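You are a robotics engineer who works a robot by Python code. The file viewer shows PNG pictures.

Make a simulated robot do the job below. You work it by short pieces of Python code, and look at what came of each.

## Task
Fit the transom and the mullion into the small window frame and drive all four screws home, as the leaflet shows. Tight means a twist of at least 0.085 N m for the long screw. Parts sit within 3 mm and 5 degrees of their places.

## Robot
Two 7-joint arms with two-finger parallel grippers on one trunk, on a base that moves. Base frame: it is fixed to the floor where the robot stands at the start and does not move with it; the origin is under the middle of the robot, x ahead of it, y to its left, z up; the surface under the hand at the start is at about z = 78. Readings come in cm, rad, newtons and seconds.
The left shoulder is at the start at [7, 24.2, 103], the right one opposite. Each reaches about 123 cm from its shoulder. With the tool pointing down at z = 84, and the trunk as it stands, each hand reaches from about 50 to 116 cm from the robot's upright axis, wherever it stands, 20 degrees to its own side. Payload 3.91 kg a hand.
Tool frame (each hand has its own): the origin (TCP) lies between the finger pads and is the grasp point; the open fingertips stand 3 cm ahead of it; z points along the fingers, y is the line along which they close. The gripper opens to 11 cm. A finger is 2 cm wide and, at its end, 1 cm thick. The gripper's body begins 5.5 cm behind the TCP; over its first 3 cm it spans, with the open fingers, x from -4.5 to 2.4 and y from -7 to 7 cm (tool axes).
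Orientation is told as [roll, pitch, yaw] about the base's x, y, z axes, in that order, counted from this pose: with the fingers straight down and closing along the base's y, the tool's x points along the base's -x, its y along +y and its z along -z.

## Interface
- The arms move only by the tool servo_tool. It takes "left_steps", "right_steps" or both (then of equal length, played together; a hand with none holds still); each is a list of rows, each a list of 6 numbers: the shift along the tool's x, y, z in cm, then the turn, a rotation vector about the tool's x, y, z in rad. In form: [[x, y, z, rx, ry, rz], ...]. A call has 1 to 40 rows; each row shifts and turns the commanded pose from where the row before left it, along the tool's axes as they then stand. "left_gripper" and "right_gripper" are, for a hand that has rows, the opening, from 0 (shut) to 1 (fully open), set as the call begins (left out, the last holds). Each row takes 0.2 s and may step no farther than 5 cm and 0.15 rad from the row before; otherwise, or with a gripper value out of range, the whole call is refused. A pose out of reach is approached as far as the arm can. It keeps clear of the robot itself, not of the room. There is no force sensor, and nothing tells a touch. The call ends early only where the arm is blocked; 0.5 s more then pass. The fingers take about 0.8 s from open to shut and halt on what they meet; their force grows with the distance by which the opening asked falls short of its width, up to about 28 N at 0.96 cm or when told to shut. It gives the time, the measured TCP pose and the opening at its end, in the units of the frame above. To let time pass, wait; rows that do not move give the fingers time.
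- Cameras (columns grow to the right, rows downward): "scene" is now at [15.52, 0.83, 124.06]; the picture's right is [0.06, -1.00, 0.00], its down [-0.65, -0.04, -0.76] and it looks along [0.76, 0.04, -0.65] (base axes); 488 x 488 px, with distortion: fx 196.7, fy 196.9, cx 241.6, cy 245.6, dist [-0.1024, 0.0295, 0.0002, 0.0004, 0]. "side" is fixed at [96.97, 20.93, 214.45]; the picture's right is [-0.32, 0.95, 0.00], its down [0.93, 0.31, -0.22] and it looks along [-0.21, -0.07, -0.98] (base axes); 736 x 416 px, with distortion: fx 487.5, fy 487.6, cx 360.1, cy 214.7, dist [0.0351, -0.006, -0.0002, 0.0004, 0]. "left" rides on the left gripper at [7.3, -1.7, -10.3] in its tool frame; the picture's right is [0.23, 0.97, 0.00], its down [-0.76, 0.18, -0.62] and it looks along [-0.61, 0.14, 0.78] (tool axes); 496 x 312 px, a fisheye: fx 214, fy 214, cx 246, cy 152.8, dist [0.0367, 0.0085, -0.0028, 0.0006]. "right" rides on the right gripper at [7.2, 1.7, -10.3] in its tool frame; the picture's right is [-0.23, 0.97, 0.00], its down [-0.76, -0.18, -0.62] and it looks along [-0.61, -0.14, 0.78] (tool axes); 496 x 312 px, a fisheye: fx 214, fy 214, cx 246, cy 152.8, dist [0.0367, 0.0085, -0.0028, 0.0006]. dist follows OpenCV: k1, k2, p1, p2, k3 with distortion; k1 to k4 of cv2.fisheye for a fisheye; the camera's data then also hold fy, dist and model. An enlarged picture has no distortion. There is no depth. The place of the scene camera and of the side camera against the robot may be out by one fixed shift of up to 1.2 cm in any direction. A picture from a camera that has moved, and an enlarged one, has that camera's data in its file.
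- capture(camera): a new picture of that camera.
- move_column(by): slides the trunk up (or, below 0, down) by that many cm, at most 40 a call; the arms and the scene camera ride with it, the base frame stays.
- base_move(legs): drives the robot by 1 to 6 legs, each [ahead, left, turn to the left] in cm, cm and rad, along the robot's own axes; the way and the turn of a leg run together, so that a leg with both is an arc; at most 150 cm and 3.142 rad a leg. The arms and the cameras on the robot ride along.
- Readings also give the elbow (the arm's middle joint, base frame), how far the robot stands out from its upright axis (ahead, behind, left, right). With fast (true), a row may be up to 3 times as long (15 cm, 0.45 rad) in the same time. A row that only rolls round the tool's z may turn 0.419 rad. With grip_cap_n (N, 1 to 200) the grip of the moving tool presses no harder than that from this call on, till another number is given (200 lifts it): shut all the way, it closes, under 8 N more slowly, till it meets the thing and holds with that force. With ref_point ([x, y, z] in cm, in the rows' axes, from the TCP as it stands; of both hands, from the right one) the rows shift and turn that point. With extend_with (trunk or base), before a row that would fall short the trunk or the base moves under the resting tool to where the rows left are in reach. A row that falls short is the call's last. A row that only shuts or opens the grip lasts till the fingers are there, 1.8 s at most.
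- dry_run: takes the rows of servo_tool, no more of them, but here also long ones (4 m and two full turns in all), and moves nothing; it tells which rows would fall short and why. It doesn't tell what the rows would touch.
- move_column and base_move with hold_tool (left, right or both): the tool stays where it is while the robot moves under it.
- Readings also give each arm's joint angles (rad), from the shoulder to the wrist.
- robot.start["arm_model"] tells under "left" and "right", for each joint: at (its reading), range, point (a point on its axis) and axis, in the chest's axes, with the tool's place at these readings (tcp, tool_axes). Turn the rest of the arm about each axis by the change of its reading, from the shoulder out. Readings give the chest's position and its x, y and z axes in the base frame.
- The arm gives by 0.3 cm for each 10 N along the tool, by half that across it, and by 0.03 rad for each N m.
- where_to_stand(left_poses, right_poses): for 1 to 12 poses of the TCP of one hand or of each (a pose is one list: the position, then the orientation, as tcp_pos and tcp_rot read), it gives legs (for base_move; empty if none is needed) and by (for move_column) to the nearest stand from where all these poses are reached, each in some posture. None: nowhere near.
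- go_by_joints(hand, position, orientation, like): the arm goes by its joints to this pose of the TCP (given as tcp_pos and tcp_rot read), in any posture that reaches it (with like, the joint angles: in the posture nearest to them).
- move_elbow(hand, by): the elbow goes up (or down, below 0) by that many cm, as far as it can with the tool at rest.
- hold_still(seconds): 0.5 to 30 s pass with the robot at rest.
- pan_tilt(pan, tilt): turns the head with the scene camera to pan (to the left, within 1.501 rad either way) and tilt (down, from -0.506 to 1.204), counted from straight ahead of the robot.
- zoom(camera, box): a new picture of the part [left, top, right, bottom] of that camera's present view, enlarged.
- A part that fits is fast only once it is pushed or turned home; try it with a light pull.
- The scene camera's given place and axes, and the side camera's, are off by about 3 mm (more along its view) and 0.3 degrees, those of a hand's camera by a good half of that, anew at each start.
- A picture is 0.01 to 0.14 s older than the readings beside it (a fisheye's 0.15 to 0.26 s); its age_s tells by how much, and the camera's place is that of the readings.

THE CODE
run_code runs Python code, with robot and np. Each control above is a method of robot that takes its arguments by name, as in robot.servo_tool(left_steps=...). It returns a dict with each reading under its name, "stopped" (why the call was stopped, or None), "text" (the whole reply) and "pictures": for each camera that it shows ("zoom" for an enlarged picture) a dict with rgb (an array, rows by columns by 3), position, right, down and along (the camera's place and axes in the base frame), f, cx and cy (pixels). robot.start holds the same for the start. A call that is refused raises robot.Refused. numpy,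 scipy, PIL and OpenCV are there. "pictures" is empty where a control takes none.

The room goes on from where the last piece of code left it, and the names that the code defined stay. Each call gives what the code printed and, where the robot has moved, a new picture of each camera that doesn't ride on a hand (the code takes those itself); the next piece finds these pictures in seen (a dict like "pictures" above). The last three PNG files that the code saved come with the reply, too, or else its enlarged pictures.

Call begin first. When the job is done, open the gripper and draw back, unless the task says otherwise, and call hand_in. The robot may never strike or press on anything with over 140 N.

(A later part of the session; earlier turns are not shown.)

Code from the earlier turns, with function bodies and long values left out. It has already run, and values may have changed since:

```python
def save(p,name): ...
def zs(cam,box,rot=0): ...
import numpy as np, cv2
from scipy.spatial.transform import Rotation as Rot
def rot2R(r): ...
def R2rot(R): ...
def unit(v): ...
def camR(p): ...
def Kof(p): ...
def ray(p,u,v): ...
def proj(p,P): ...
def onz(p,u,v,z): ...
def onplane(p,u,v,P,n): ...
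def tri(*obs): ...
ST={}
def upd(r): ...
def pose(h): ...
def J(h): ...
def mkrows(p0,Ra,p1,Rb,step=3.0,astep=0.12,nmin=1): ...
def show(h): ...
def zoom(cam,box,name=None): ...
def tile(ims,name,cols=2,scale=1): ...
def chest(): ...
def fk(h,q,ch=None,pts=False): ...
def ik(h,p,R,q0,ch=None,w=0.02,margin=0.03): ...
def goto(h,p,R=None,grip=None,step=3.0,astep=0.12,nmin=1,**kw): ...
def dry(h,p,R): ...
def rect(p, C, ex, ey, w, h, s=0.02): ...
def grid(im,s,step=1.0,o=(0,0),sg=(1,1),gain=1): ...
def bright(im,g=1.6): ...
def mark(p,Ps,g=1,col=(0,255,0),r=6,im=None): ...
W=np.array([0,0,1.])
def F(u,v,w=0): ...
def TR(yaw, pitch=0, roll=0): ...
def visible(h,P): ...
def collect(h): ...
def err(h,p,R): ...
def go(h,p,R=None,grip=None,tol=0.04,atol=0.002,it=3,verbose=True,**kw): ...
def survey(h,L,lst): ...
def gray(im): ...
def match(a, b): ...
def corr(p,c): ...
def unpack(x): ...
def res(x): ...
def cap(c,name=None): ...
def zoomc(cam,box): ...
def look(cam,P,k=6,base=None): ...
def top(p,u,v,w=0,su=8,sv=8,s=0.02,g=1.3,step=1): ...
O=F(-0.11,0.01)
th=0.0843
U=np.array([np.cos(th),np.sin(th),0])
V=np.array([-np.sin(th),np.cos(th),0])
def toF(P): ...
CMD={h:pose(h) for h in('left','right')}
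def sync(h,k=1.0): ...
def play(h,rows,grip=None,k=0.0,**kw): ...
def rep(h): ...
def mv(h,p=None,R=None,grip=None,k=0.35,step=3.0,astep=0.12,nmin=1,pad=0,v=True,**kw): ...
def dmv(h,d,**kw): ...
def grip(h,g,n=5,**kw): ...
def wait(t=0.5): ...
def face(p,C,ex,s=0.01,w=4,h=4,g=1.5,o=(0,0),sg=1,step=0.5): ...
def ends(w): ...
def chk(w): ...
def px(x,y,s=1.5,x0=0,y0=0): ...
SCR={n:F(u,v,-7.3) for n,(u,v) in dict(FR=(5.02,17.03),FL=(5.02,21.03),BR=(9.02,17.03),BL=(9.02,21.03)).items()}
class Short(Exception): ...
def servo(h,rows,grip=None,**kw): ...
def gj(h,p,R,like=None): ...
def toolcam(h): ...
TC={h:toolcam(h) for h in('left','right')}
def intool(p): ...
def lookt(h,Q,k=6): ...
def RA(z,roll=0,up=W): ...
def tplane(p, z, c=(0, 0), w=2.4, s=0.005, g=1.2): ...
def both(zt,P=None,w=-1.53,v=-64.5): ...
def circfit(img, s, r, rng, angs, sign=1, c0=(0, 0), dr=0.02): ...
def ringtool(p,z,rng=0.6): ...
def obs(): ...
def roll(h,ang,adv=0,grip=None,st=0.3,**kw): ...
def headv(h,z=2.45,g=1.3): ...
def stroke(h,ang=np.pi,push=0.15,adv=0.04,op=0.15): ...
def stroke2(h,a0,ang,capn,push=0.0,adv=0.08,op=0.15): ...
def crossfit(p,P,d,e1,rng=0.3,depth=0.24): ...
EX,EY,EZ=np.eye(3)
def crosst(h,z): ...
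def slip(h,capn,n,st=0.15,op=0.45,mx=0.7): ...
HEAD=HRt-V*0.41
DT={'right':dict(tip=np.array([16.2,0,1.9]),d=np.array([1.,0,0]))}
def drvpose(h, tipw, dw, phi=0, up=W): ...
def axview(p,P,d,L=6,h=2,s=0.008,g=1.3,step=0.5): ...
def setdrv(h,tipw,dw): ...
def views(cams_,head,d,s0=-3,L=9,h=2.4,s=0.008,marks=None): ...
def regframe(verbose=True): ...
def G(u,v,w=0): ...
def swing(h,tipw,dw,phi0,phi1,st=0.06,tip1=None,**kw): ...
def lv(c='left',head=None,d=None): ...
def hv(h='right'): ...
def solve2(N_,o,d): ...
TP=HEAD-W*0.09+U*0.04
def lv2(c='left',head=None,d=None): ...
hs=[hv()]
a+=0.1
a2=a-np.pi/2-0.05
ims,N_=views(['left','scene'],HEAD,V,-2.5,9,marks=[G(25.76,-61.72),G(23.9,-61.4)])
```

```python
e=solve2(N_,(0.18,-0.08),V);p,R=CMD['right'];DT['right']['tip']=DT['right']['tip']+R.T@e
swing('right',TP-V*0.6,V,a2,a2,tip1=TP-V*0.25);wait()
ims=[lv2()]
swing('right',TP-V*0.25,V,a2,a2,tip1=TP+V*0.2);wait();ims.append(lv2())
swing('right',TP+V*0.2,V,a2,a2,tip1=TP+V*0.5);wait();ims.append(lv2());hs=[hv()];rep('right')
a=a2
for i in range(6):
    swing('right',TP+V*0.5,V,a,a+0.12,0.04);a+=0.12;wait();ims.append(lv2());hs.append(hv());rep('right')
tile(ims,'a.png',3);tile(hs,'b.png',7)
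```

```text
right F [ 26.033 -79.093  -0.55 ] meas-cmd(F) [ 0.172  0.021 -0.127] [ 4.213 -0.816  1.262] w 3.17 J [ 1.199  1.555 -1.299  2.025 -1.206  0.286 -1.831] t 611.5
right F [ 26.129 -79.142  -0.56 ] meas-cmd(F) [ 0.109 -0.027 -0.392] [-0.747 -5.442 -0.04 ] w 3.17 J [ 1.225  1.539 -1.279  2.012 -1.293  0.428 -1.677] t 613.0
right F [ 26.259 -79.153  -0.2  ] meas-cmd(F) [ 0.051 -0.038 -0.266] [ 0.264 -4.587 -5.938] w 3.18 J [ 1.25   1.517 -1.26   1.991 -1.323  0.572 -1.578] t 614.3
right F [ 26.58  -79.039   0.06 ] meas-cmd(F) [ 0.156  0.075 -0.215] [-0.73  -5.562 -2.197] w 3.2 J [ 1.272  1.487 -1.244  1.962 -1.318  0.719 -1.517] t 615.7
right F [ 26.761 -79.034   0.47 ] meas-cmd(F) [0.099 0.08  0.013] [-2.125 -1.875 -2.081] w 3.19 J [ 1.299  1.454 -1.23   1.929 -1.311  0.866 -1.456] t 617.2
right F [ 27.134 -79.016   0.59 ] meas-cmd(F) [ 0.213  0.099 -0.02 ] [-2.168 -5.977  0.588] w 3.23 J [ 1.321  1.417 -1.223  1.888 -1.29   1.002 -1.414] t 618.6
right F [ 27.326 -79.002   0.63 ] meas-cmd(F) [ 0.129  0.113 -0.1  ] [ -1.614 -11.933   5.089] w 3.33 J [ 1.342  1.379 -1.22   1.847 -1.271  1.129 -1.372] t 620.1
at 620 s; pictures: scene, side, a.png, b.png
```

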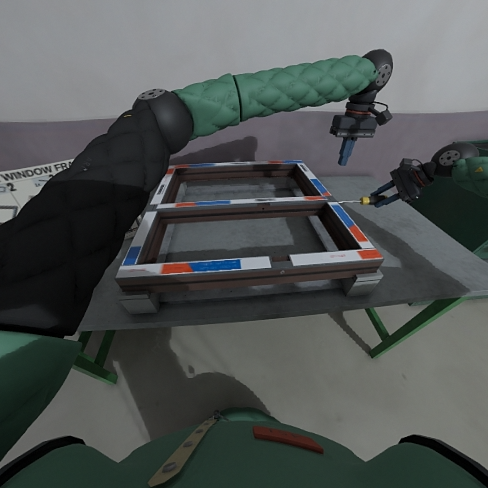

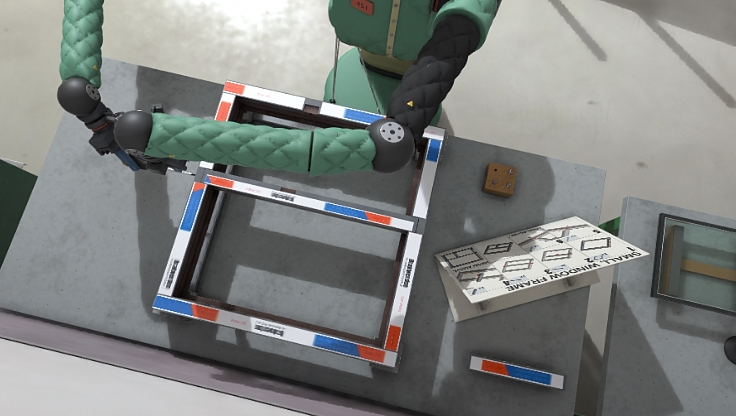

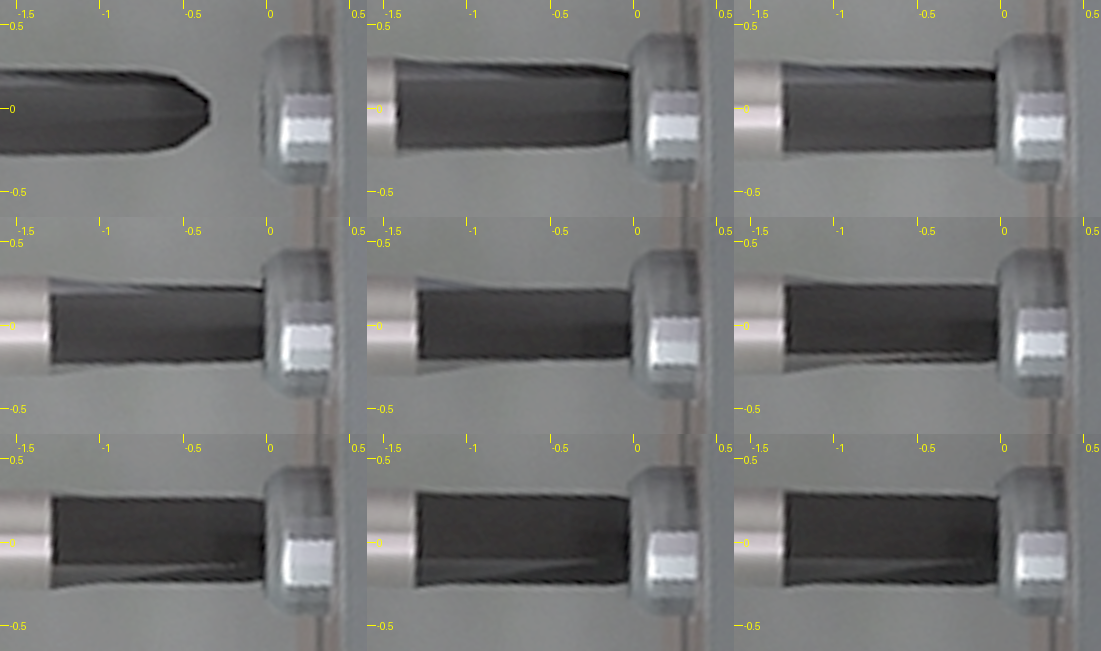

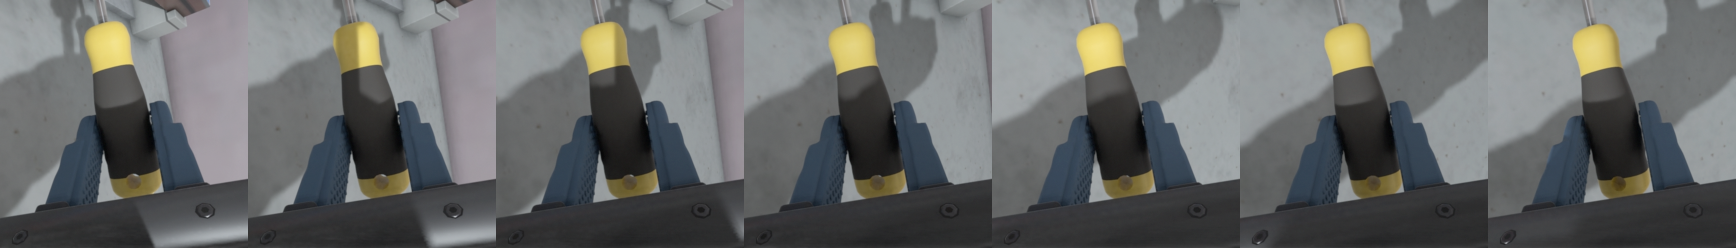

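```python
swing('right',TP+V*0.5,V,a,a-0.1,0.04);a-=0.1;wait();rep('right');ims=[lv2()]
swing('right',TP+V*0.5,V,a,a,tip1=TP-V*0.2);swing('right',TP-V*0.2,V,a,a,tip1=TP-V*2.5);wait();ims.append(lv2());rep('right')
im2,N_=views(['left','scene'],HEAD,V,-4,11,marks=[G(25.76,-61.72),G(23.9,-61.4)])
tile(ims+[hv()],'a.png',3);tile(im2,'b.png',1)
```

```text
right F [ 27.156 -79.108   0.53 ] meas-cmd(F) [ 0.19   0.007 -0.102] [ 5.385 -0.912 -4.181] w 3.33 J [ 1.316  1.41  -1.215  1.881 -1.285  1.025 -1.398] t 621.5
right F [ 27.152 -82.239   0.54 ] meas-cmd(F) [ 0.187 -0.124 -0.092] [ 7.558 -1.266 -1.575] w 3.33 J [ 1.314  1.426 -1.218  1.833 -1.241  1.037 -1.473] t 624.0
left n [0.977 0.    0.211] cam [ 22.43  -63.283  24.364]
scene n [ 0.536 -0.     0.845] cam [-27.01  -25.598  33.364]
at 624 s; pictures: scene, side, a.png, b.png
```

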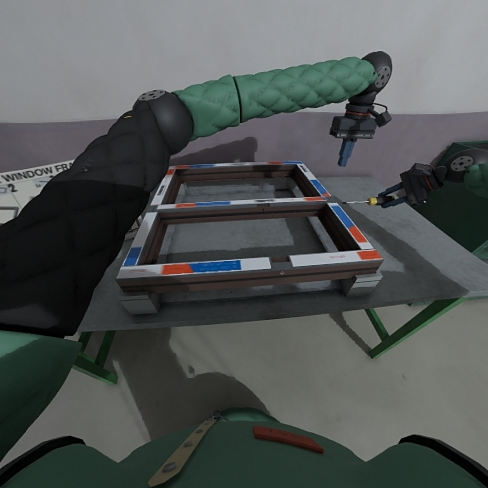

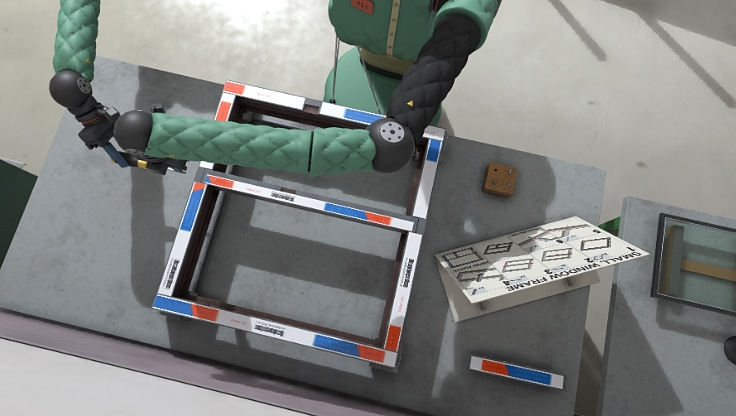

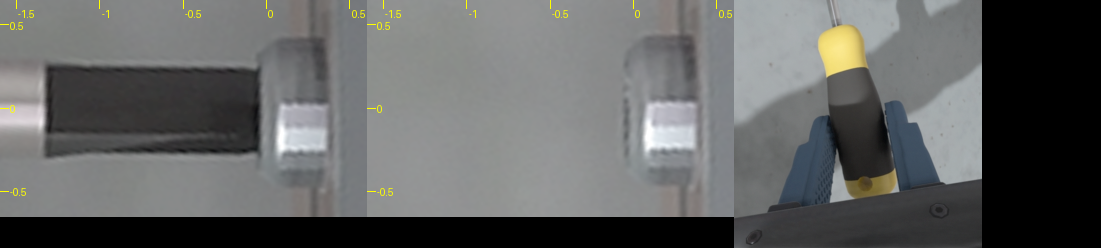

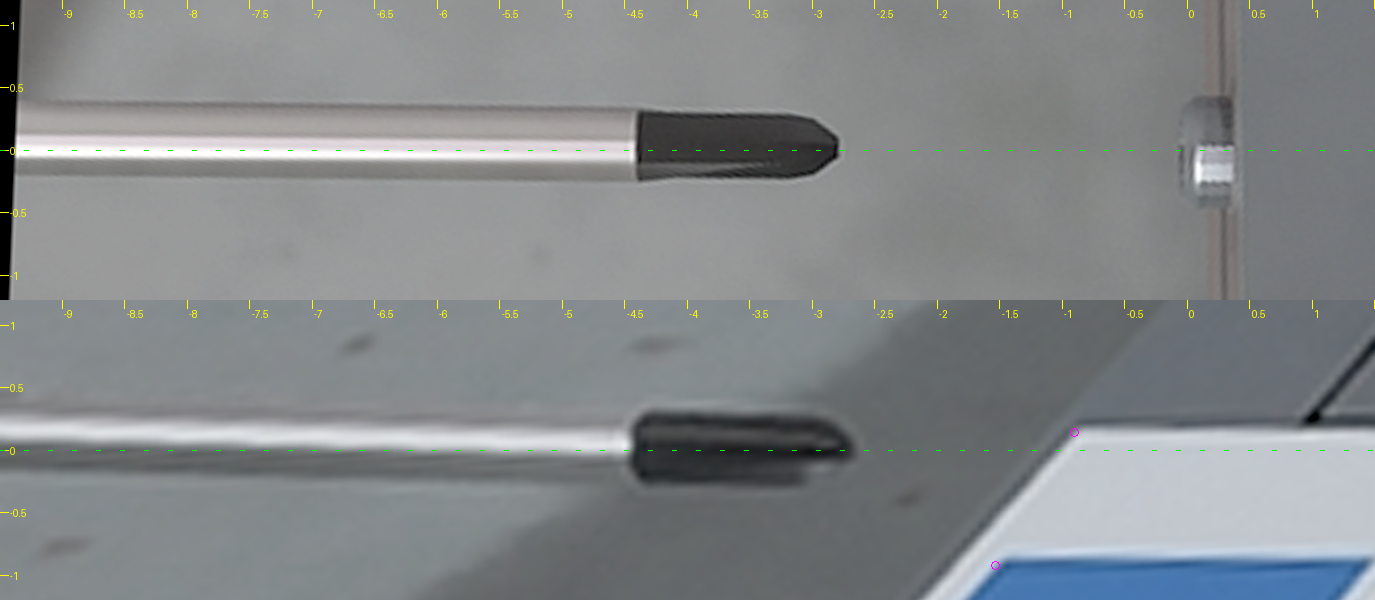

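```python
setdrv('right',HEAD-V*2.72+solve2(N_,(0.02,-0.02),V),V+solve2(N_,(-0.012,-0.01),V))
mv('left',F(25,-30,20),TR(th));mv('left',F(14,8,20),TR(th))
dmv('right',(0,0,16),k=0.3)
dd=unit(V-0.045*W)
p,R=drvpose('right',F(44,-17,14),dd,-0.15);mv('right',p,R)
p,R=drvpose('right',F(44,-17,-9),dd,0);mv('right',p,R,step=2)
p,R=drvpose('right',F(44,-17,-11.95),dd,0);mv('right',p,R,step=0.6,k=0);wait()
tile([cap('right')],'a.png',1)
```

```text
{'tip': array([14.089, -0.19 , 10.004]), 'd': array([ 0.89 , -0.01 ,  0.456])}
left F [ 25.104 -30.111  19.91 ] meas-cmd(F) [ 0.104 -0.111 -0.09 ] [ 0.   1.  -0.3] w 0.02 J [ 1.901  0.494 -1.452  1.806  1.916 -1.758  1.447] t 626.6
left F [14.129  8.058 20.05 ] meas-cmd(F) [0.129 0.058 0.05 ] [-1.     1.    -0.299] w 0.02 J [ 1.925  1.237 -1.365  2.18   1.993 -1.93   1.117] t 629.8
right F [ 27.285 -82.099  16.66 ] meas-cmd(F) [0.319 0.015 0.028] [ 5.387  2.908 -0.617] w 3.17 J [ 1.47   1.361 -1.089  1.758 -1.211  1.302 -1.375] t 631.4
right F [ 43.731 -33.903  17.   ] meas-cmd(F) [ 0.062  0.071 -0.222] [ 0.626 -3.904  3.52 ] w 3.17 J [ 1.662  0.534 -1.278  1.504 -1.367  1.478 -0.679] t 635.9
right F [ 44.158 -33.839  -5.94 ] meas-cmd(F) [ 0.119  0.134 -0.184] [-1.521 -2.618  1.075] w 3.17 J [ 1.449  0.543 -1.375  1.504 -1.412  1.363 -0.714] t 639.1
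right F [ 44.027 -33.968  -8.68 ] meas-cmd(F) [-0.013  0.005  0.026] [ 1.486 -1.74  -0.512] w 3.15 J [ 1.419  0.546 -1.384  1.506 -1.429  1.337 -0.724] t 640.4
at 641 s; pictures: scene, side, a.png
```

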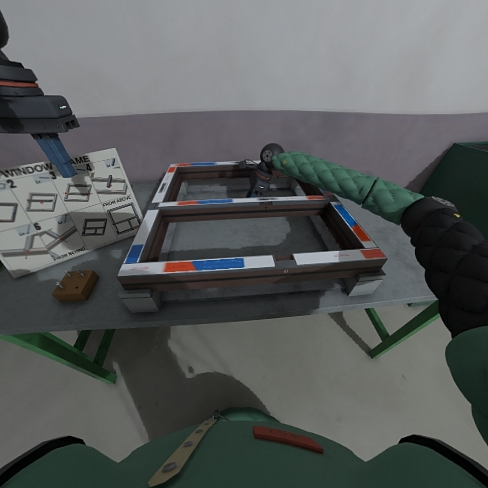

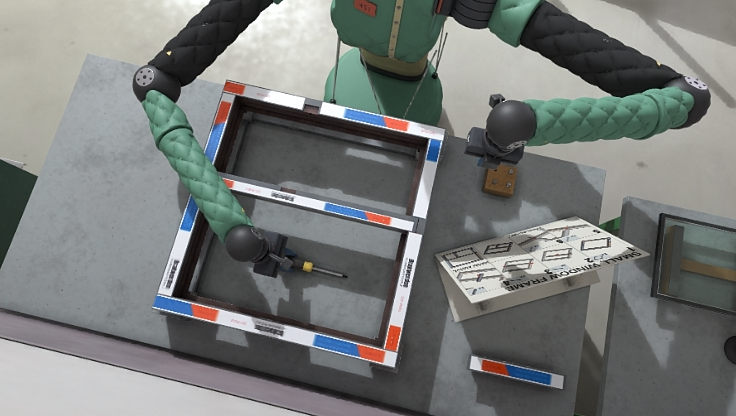

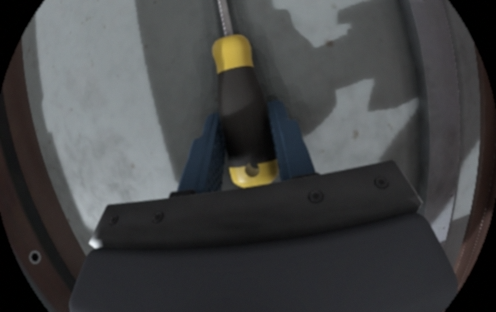

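```python
print(ST['right_elbow'])
dmv('right',(0,0,-0.1));grip('right',0.5,5,grip_cap_n=200)
dmv('right',(0,0,22),k=0.3)
mv('right',F(22,-72,16),TR(th-1.0))
src6='''
def gpts(h):
    P=[]
    for x in(-4.5,2.4):
        for y in(-7,0,7):
            for z in(-5.5,-8.5): P.append([x,y,z])
    c=TC[h][0];Rc=TC[h][1]
    for a in(-2,2):
        for b in(-2,2):
            for d in(0.3,-3.7): P.append(c+Rc@[a,b,d])
    for z in(-10,-14):
        for a in np.arange(0,6.28,0.785): P.append([4.7*np.cos(a),4.7*np.sin(a),z])
    return np.array(P,float)
LEAF=np.array([F(32.17,5.43,-12.15),F(12.11,42.5,-12.15),F(24.98,49.45,13.19),F(45.46,12.47,13.19)])
BOXES={'table':([-4.1,-110,-20],[73,47,-12.8]),'front':([0,-62,-6],[4,0,0]),'back':([59.9,-62,-6],[63.9,0,0]),'left':([0,-4,-6],[63.9,0,0]),'right':([0,-62,-6],[63.9,-58,0]),
 'transom':([26,-60,-5.3],[30,-2,0]),'block':([3,15,-13],[11,23,-7.3])}
def dists(Pw):
    Q=(Pw-O)@np.array([U,V,W]).T;o={}
    for n,(lo,hi) in BOXES.items():
        d=np.maximum(np.maximum(np.array(lo)-Q,Q-np.array(hi)),0);o[n]=np.linalg.norm(d,axis=1)
    e1=unit(LEAF[1]-LEAF[0]);n=unit(np.cross(e1,LEAF[3]-LEAF[0]));e2=np.cross(n,e1);r=Pw-LEAF[0]
    a=r@e1;b=r@e2;o['leaf']=np.sqrt((a-np.clip(a,0,42.2))**2+(b-np.clip(b,0,29.6))**2+(r@n)**2)
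    return o
def clear(h,p,R,q0=None,ch=None,v=True):
    q,e=ik(h,p,R,J(h) if q0 is None else q0,ch);P=fk(h,q,ch,pts=True)[2]
    g=dists(p+gpts(h)@R.T);g={n:d.min() for n,d in g.items()}
    t=np.linspace(0,1,15)[:,None];A=np.vstack([P[3]+(P[5]-P[3])*t,P[1]+(P[3]-P[1])*t]);rad=np.r_[np.linspace(7.5,5.5,15),[7.5]*15]
    a={n:(d-rad).min() for n,d in dists(A).items()}
    ng=min(g,key=g.get);na=min(a,key=a.get)
    if v: print('q',q,'e%.2f'%e,'hand',ng,'%.1f'%g[ng],'arm',na,'%.1f'%a[na])
    return q,e,g[ng],a[na]
'''
open('col.py','w').write(src6);exec(src6)
def obl(a,head_t,headw,dw,phi=0,up=W):
    # tool pose with the screw axis at angle a from the tool's z (camera side towards the tip)
    d=np.array([np.sin(a),0,np.cos(a)]);e=unit(-EZ+d*d[2]);A=np.array([d,e,np.cross(d,e)]).T
    dw=unit(dw);ew=unit(up-dw*np.dot(up,dw));Bm=np.array([dw,ew,np.cross(dw,ew)]).T
    R=Rot.from_rotvec(dw*phi).as_matrix()@Bm@A.T
    return headw-R@np.array(head_t),R
a55=np.radians(55)
print('pick');p,R=obl(a55,[0,0,2.2],SCR['FL']-W*0.2,-W,0,up=unit(-U+V));print(toF(p),R[:,2]);qp=clear('left',p,R)[0]
HL=G(27.94,0,-1.57)
print('insert')
for s_ in(6.5,1):
    p,R=obl(a55,[0,0,2.2],HL+V*s_,-V,0.3);qi=clear('left',p,R,[1.8,1.1,-1.4,2.1,1.8,-1.3,-0.5])[0]
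print('turn')
for ph in(-0.35,-0.2,0,0.5,1.0,1.2,1.35):
    p,R=obl(np.radians(72),[0.85,0,2.5],HL+V*0.2,-V,ph);qi=clear('left',p,R,qi)[0]
```

```text
[54.77, -49.17, 96.17]
right F [ 44.065 -33.991  -8.8  ] meas-cmd(F) [ 0.025 -0.019  0.006] [ 1.486 -1.74  -0.512] w 3.17 J [ 1.417  0.546 -1.384  1.506 -1.431  1.335 -0.726] t 641.4
right width 5.46
right F [ 43.978 -34.064  13.16 ] meas-cmd(F) [-0.061 -0.092 -0.034] [0.508 0.09  0.32 ] w 5.46 J [ 1.634  0.511 -1.295  1.442 -1.285  1.541 -0.665] t 645.2
right F [ 22.02  -72.071  15.88 ] meas-cmd(F) [ 0.02  -0.071 -0.12 ] [-3.541  3.669 -1.302] w 5.46 J [ 1.787  1.159 -1.37   1.869 -1.365  1.923 -1.47 ] t 649.4
pick
[ 3.746 22.304 -6.238] [ 0.626 -0.528 -0.574]
q [ 1.935  2.162 -1.966  2.433  1.836 -0.801 -0.569] e0.00 hand table 4.2 arm table 12.2
insert
q [ 1.686  1.378 -1.633  2.067  1.91  -0.992  2.166] e0.00 hand leaf 3.5 arm leaf 10.0
q [ 1.69   1.303 -1.639  2.102  1.844 -0.955  2.29 ] e0.00 hand left 5.1 arm leaf 12.2
turn
q [ 1.772  1.061 -1.723  1.832  2.14  -1.553  2.47 ] e0.00 hand leaf 2.7 arm leaf 6.6
q [ 1.784  1.098 -1.713  1.903  2.032 -1.465  2.469] e0.00 hand leaf 3.8 arm leaf 9.2
q [ 1.794  1.149 -1.704  1.999  1.876 -1.346  2.481] e0.00 hand leaf 5.4 arm leaf 12.5
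q [ 1.764  1.272 -1.691  2.225  1.387 -1.064  2.593] e0.00 hand left 2.5 arm left 12.4
q [ 1.619  1.363 -1.681  2.385  0.657 -0.85   2.875] e0.00 hand left 1.3 arm left 6.6
q [ 1.249  1.378 -1.377  2.417  0.321 -0.827  2.972] e0.00 hand left 1.3 arm left 4.1
q [ 0.764  1.343 -0.927  2.424  0.099 -0.815  2.972] e0.00 hand left 1.1 arm left 2.7
at 649 s; pictures: scene, side
```

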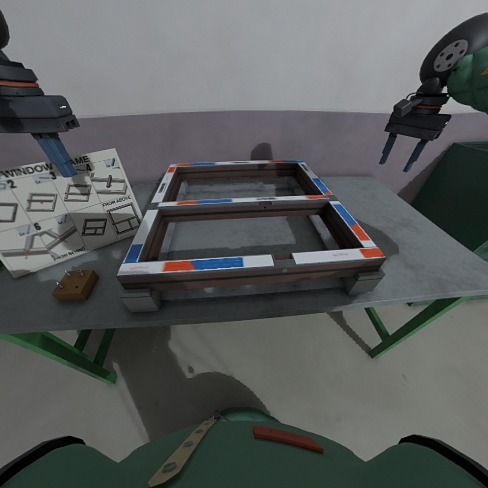

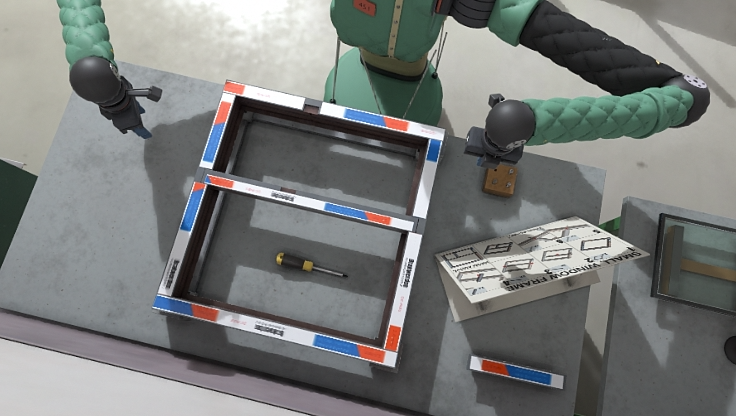

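```python
regframe()
def pathchk(h,p1,R1,n=6,v=False):
    p0,Ra=CMD[h];rv=Rot.from_matrix(Ra.T@R1).as_rotvec();q=J(h);m=[]
    for t in np.linspace(0,1,n+1)[1:]:
        q,e,g,a=clear(h,p0+(p1-p0)*t,Ra@Rot.from_rotvec(rv*t).as_matrix(),q,v=v);m.append((e,g,a))
    m=np.array(m);print('path: ik %.2f hand %.1f arm %.1f'%(m[:,0].max(),m[:,1].min(),m[:,2].min()));return m[:,1].min(),m[:,2].min()
def smv(h,p,R=None,mg=0.8,ma=1.5,**kw):
    if R is None:R=CMD[h][1]
    g,a=pathchk(h,p,R)
    t=dry(h,p,R)
    if g<mg or a<ma or t!='every row is in reach': print('NOT MOVED',t);raise Short()
    return mv(h,p,R,**kw)
UPk=unit(-0.5*U+0.87*V)
pk,Rk=obl(a55,[0,0,2.2],SCR['FL']-W*0.2,-W,0,up=UPk)
smv('left',F(10,15,14),TR(th-1.05),grip=0.22)
smv('left',pk+W*8,Rk)
smv('left',pk-Rk[:,2]*2.2,Rk,step=1.5);wait();print(ST['left_elbow'])
a=lookt('left',[0.5,0,4],5);tile([mark(intool(a),[[0,0,4.4]],1.3),mark(look('scene',SCR['FL']),[SCR['FL']],1.4)],'a.png',2,1.3)
```

```text
frame shift [0.019 0.025 0.001] 12 0.043812623115694234
path: ik 0.00 hand 20.9 arm 24.5
left F [ 9.833 15.055 13.9  ] meas-cmd(F) [-0.167  0.055 -0.1  ] [-2.362  2.103  1.698] w 2.38 J [ 1.803  1.44  -1.302  2.281  1.932 -1.915 -0.056] t 652.4
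path: ik 0.00 hand 11.4 arm 19.3
left F [ 4.125 22.683  1.57 ] meas-cmd(F) [ 0.003  0.09  -0.192] [ 1.649 -3.021  0.793] w 2.38 J [ 1.84   2.075 -1.712  2.363  2.196 -0.988 -0.824] t 654.6
path: ik 0.00 hand 5.3 arm 13.2
left F [ 3.226 24.274 -4.96 ] meas-cmd(F) [0.002 0.119 0.016] [ 1.649 -3.021  0.793] w 2.38 J [ 1.819  2.115 -1.848  2.339  2.171 -0.935 -0.967] t 656.0
[-16.94, 72.27, 95.51]
at 657 s; pictures: scene, side, a.png
```

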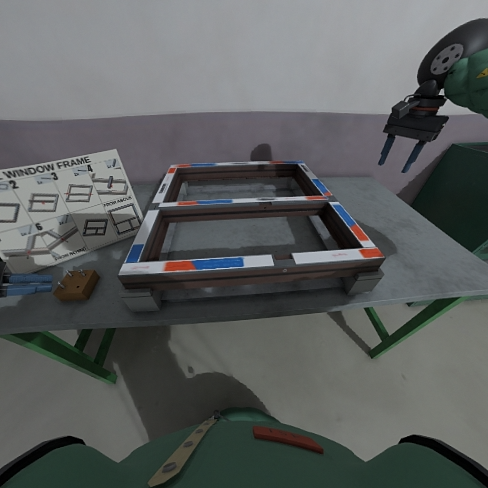

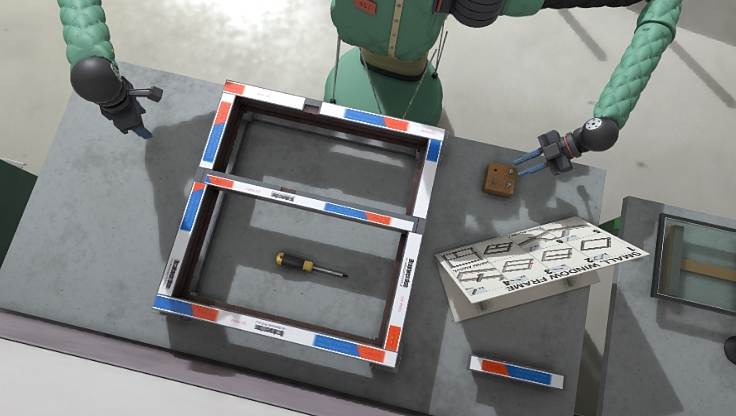

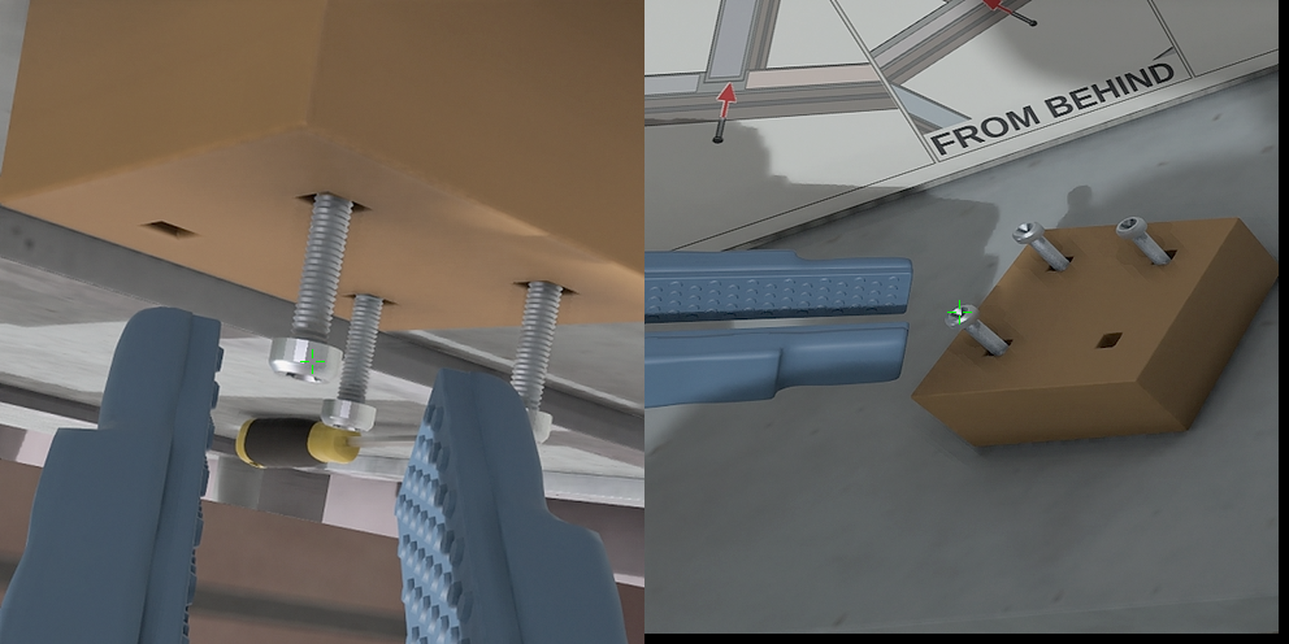

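```python
play('left',[[0,-0.035,1.1,0,0,0]]*2);wait()
a=lookt('left',[0.5,0,3],5);i1=mark(intool(a),[[0,0,2.2]],1.3)
grip('left',0,6)
dmv('left',(0,0,5),step=0.5);wait()
d55=np.array([np.sin(a55),0,np.cos(a55)]);H0=np.array([0,0,2.2])
a=lookt('left',H0+d55*2.7,3.5);i2=mark(intool(a),[H0,H0+d55*5.2],1.3)
p,R=CMD['left'];c=look('scene',p+R@(H0+d55*2.7));i3=mark(c,[p+R@H0,p+R@(H0+d55*5.2)],1.4)
tile([i1,i2,i3],'a.png',3)
```

```text
left width 0.79
left F [ 4.252 22.521 -1.21 ] meas-cmd(F) [ 0.188 -0.079  0.022] [ 1.372 -0.471  1.877] w 0.79 J [ 1.808  2.08  -1.752  2.363  2.185 -0.948 -0.869] t 661.9
at 662 s; pictures: scene, side, a.png
```

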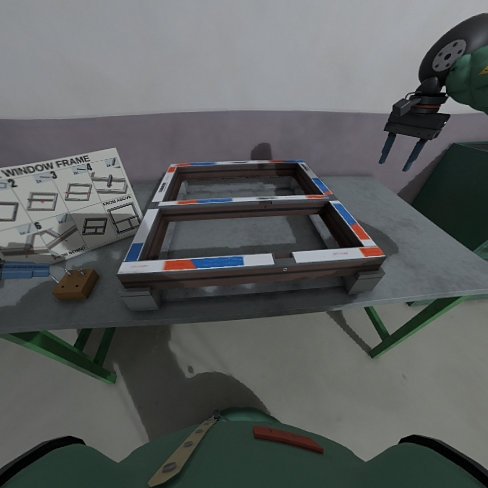

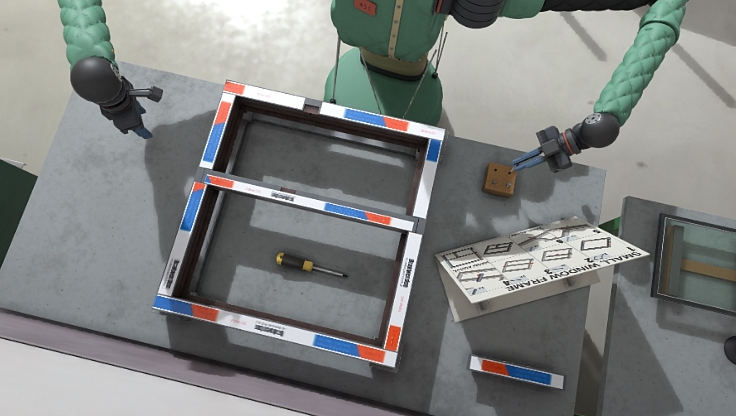

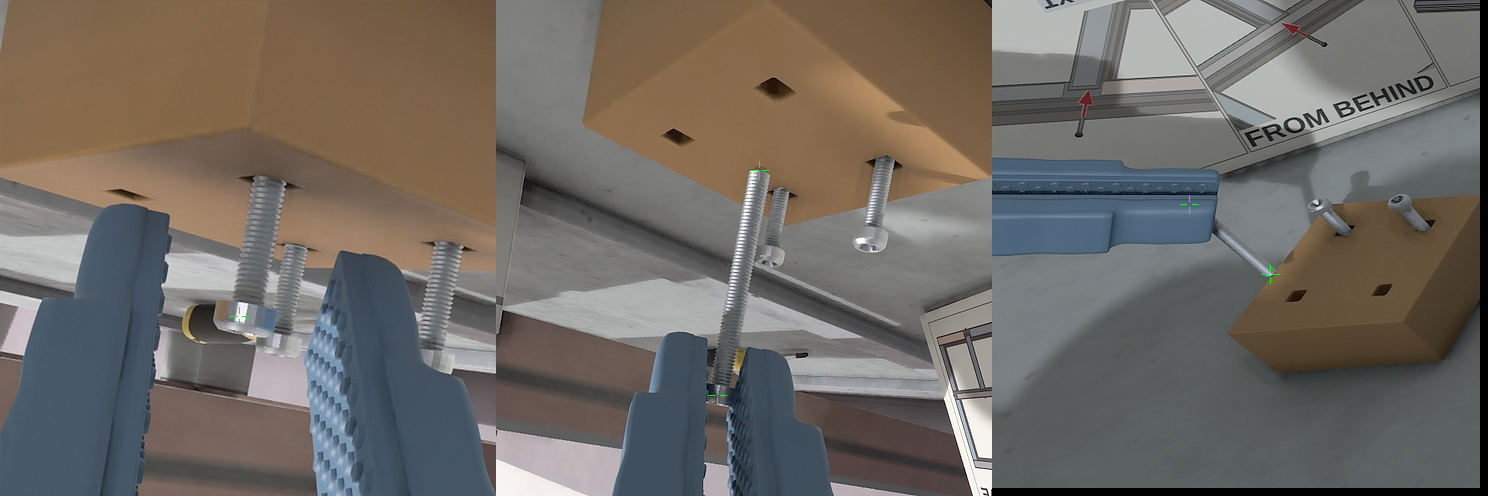

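```python
HL=G(27.94,0,-1.57)
smv('left',F(10,15,14),TR(th-1.05))
smv('left',F(16,12,14),TR(th+0.3));smv('left',F(20,10,13),TR(th+1.3))
p,R=obl(a55,H0,HL+V*6.3,-V,0.35)
smv('left',p+W*6,R);smv('left',p,R,step=1.5);wait()
def own(h,tipt,dt,s0=0,L=3.5,hh=2.0,s=0.006):
    q=intool(lookt(h,tipt,6));n=unit(np.cross(dt,tipt-q['position']))
    if n[1]<0:n=-n
    return grid(rect(q,tipt+dt*s0,dt,-n,L,hh,s),s,0.5,(s0,0),(1,-1),1.2),n
im,n=own('left',H0+d55*5.2,d55,0.3);print(n,np.array([U,V,W])@CMD['left'][1]@n)
ims,N_=views(['side','scene'],HL,-V,-2,6,2.4,0.01,marks=[G(25.76,-0.3),G(30.12,-0.3)])
tile([im]+ims,'a.png',2)
```

```text
path: ik 0.00 hand 11.2 arm 19.1
left F [10.103 14.922 13.91 ] meas-cmd(F) [ 0.103 -0.078 -0.09 ] [ 1.735  0.995 -0.3  ] w 0.79 J [ 1.73   1.438 -1.234  2.286  1.92  -1.918 -0.052] t 665.2
path: ik 0.00 hand 20.0 arm 22.9
left F [16.035 11.962 14.   ] meas-cmd(F) [ 0.035 -0.038  0.   ] [0.364 2.206 0.699] w 0.79 J [ 1.805  1.316 -1.351  2.183  1.883 -1.892  1.309] t 668.7
path: ik 0.00 hand 16.0 arm 22.3
left F [19.943  9.996 12.95 ] meas-cmd(F) [-0.057 -0.004 -0.05 ] [0.372 5.085 0.697] w 0.79 J [ 1.806  1.248 -1.412  2.121  1.84  -1.852  2.304] t 671.1
path: ik 0.00 hand 7.0 arm 13.6
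left F [27.509  7.61   6.16 ] meas-cmd(F) [ 0.168 -0.011  0.037] [ 2.775 -1.356  0.971] w 0.79 J [ 1.562  1.388 -1.372  2.094  1.885 -1.073  2.217] t 672.8
path: ik 0.00 hand 3.9 arm 10.6
left F [27.257  7.712  0.21 ] meas-cmd(F) [-0.084  0.09   0.087] [ 2.775 -1.356  0.971] w 0.79 J [ 1.471  1.4   -1.408  2.112  1.826 -0.977  2.187] t 674.4
[ 0.066  0.993 -0.094] [-0.972 -0.    -0.234]
side n [ 0.976  0.    -0.216] cam [ 55.744 -10.379 123.904]
scene n [ 0.539 -0.     0.842] cam [-27.162 -24.769  33.675]
at 675 s; pictures: scene, side, a.png
```

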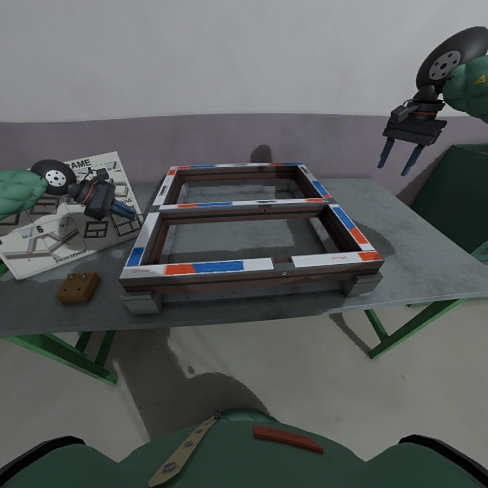

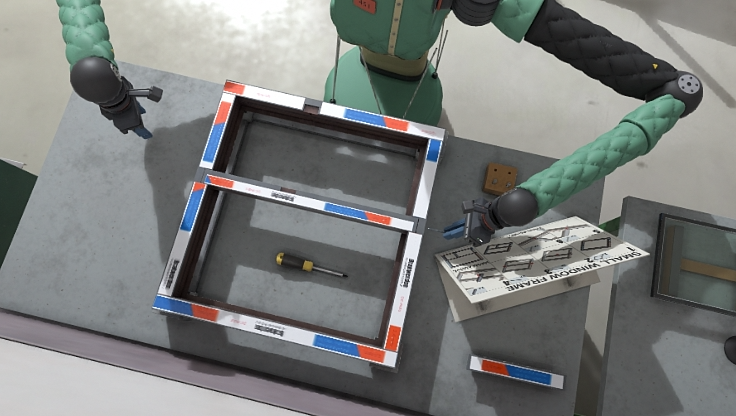

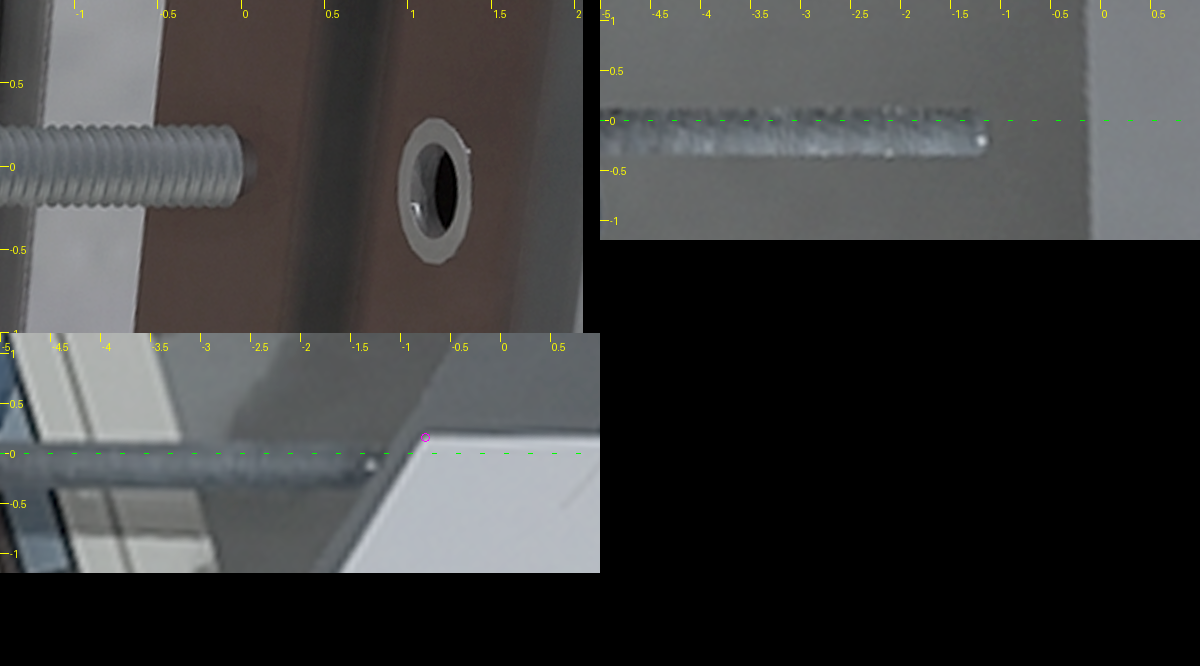

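```python
def insview():
    im,n=own('left',H0+d55*5.2,d55,0,2.4,1.6)
    ims,N_=views(['side','scene'],HL,-V,-1.2,4,1.6,0.008,marks=[G(25.76,-0.3),G(30.12,-0.3)])
    return [im]+ims
dmv('left',(0.13,-0.85,0.085),step=0.3,pad=1);wait();tile(insview(),'a.png',3)
```

```text
left F [27.355  6.971  0.14 ] meas-cmd(F) [-0.087  0.168 -0.098] [5.114 0.063 0.559] w 0.79 J [ 1.473  1.386 -1.407  2.114  1.815 -0.977  2.206] t 675.8
side n [ 0.976  0.    -0.216] cam [ 55.744 -10.379 123.904]
scene n [0.539 0.    0.842] cam [-27.162 -24.769  33.675]
at 676 s; pictures: scene, side, a.png
```

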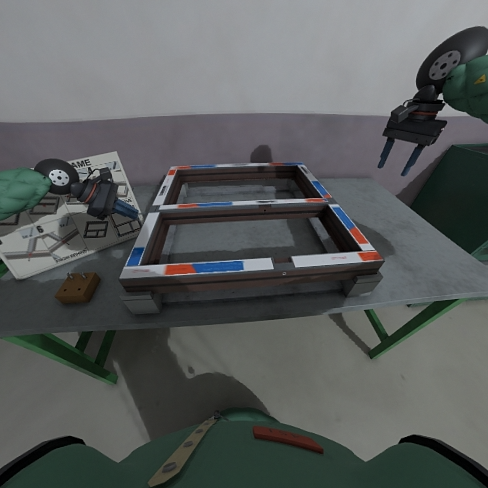

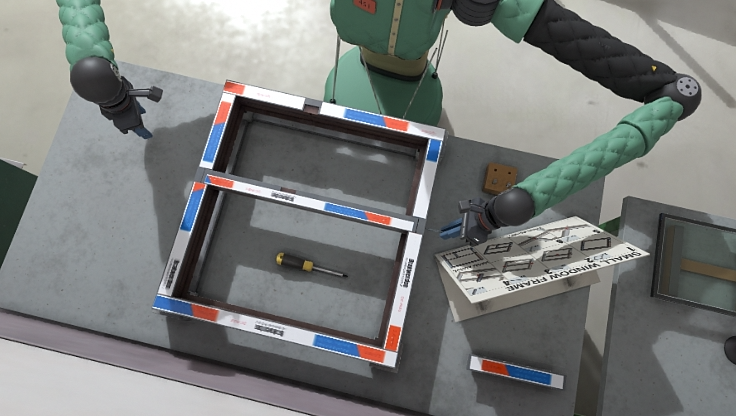

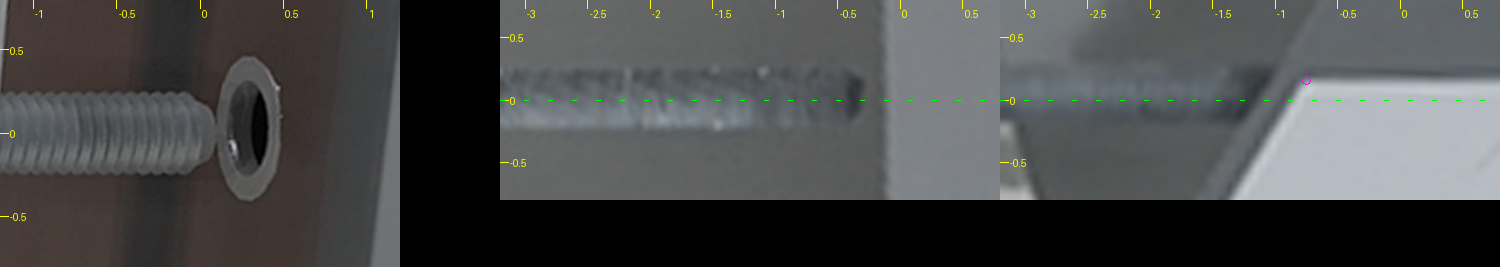

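```python
dmv('left',(-0.02,-1.0,-0.02),step=0.2,pad=1);wait()
def own2(h='left',a=a55,Ht=H0,s0=2.5,L=6.5):
    d=np.array([np.sin(a),0,np.cos(a)]);q=intool(lookt(h,Ht+d*s0,6 if L<4 else 4));n=unit(np.cross(d,Ht-q['position']))
    if n[1]<0:n=-n
    return grid(rect(q,Ht+d*s0,d,-n,L,1.8,0.008),0.008,0.5,(s0,0),(1,-1),1.2)
ims=[own2()]+views(['side','scene'],HL,-V,-2.5,6.5,1.8,0.008)[0];tile(ims,'a.png',1)
```

```text
left F [27.35   5.847  0.09 ] meas-cmd(F) [-0.071  0.044 -0.128] [ 2.    -0.062 -0.906] w 0.79 J [ 1.471  1.372 -1.403  2.121  1.798 -0.976  2.232] t 678.1
side n [ 0.976  0.    -0.216] cam [ 55.744 -10.379 123.904]
scene n [0.539 0.    0.842] cam [-27.153 -24.78   33.675]
at 679 s; pictures: scene, side, a.png
```

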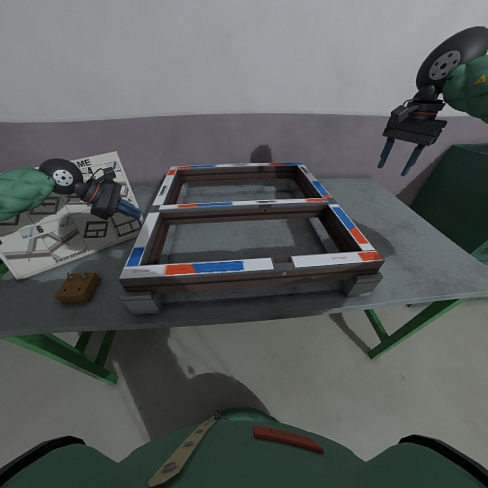

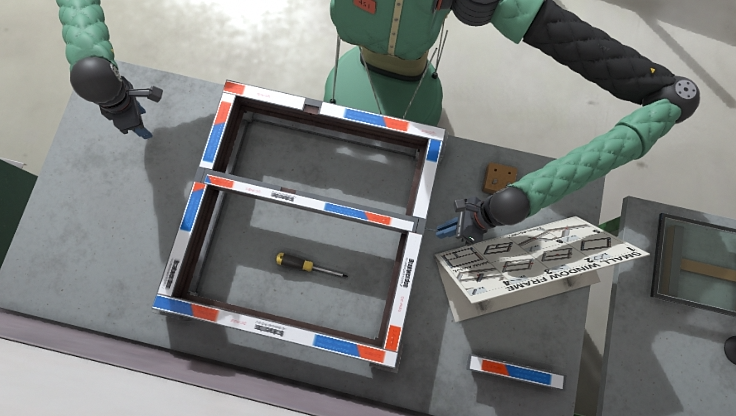

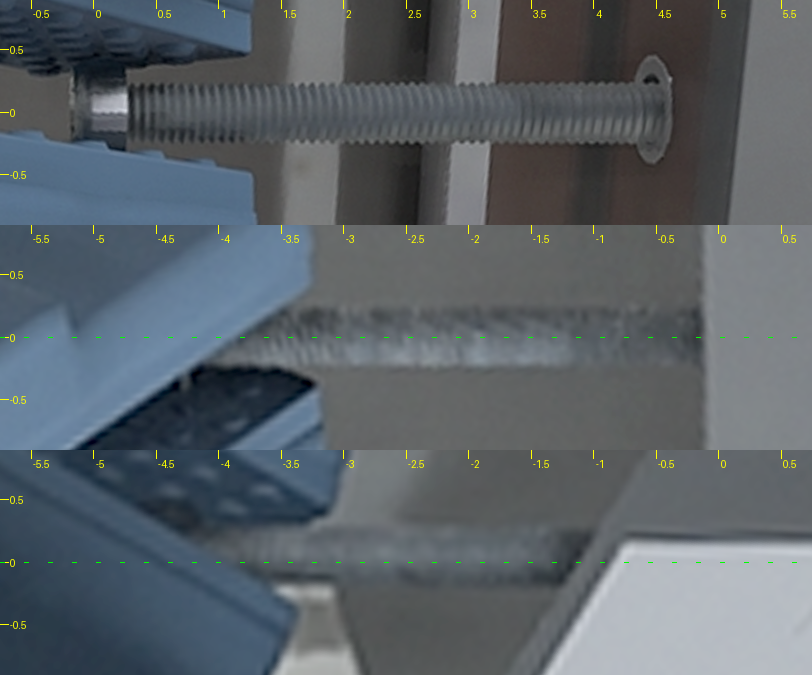

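```python
dmv('left',(0,-2.95,0),step=0.3,pad=1);wait();i1=own2(s0=0.8,L=3.5)
grip('left',0.16,4)
a72=np.radians(72);H1=np.array([0.72,0,2.45]);d72=np.array([np.sin(a72),0,np.cos(a72)])
p,R=CMD['left'];HW=p+R@H0;print(toF(HW))
p,R=obl(a72,H1,HW,-V,0.35);smv('left',p,R,astep=0.06,k=0);wait()
i2=own2(a=a72,Ht=H1,s0=0.5,L=3.5)
ims=[i1,i2]+views(['side','scene'],HL,-V,-1.0,3.5,1.8,0.008)[0];tile(ims,'a.png',2)
```

```text
left F [27.456  2.828  0.18 ] meas-cmd(F) [ 0.035 -0.025 -0.038] [ 2.973 -0.293  1.094] w 0.79 J [ 1.47   1.33  -1.4    2.14   1.752 -0.969  2.304] t 680.9
left width 1.78
[28.04   1.593 -1.475]
path: ik 0.00 hand 4.5 arm 13.2
left F [27.509  3.094  0.53 ] meas-cmd(F) [0.191 0.059 0.026] [-5.713 -1.789 -0.4  ] w 1.78 J [ 1.536  1.267 -1.419  2.176  1.513 -1.213  2.525] t 684.2
side n [ 0.976  0.    -0.216] cam [ 55.744 -10.379 123.904]
scene n [ 0.539 -0.     0.842] cam [-27.116 -24.823  33.665]
at 685 s; pictures: scene, side, a.png
```

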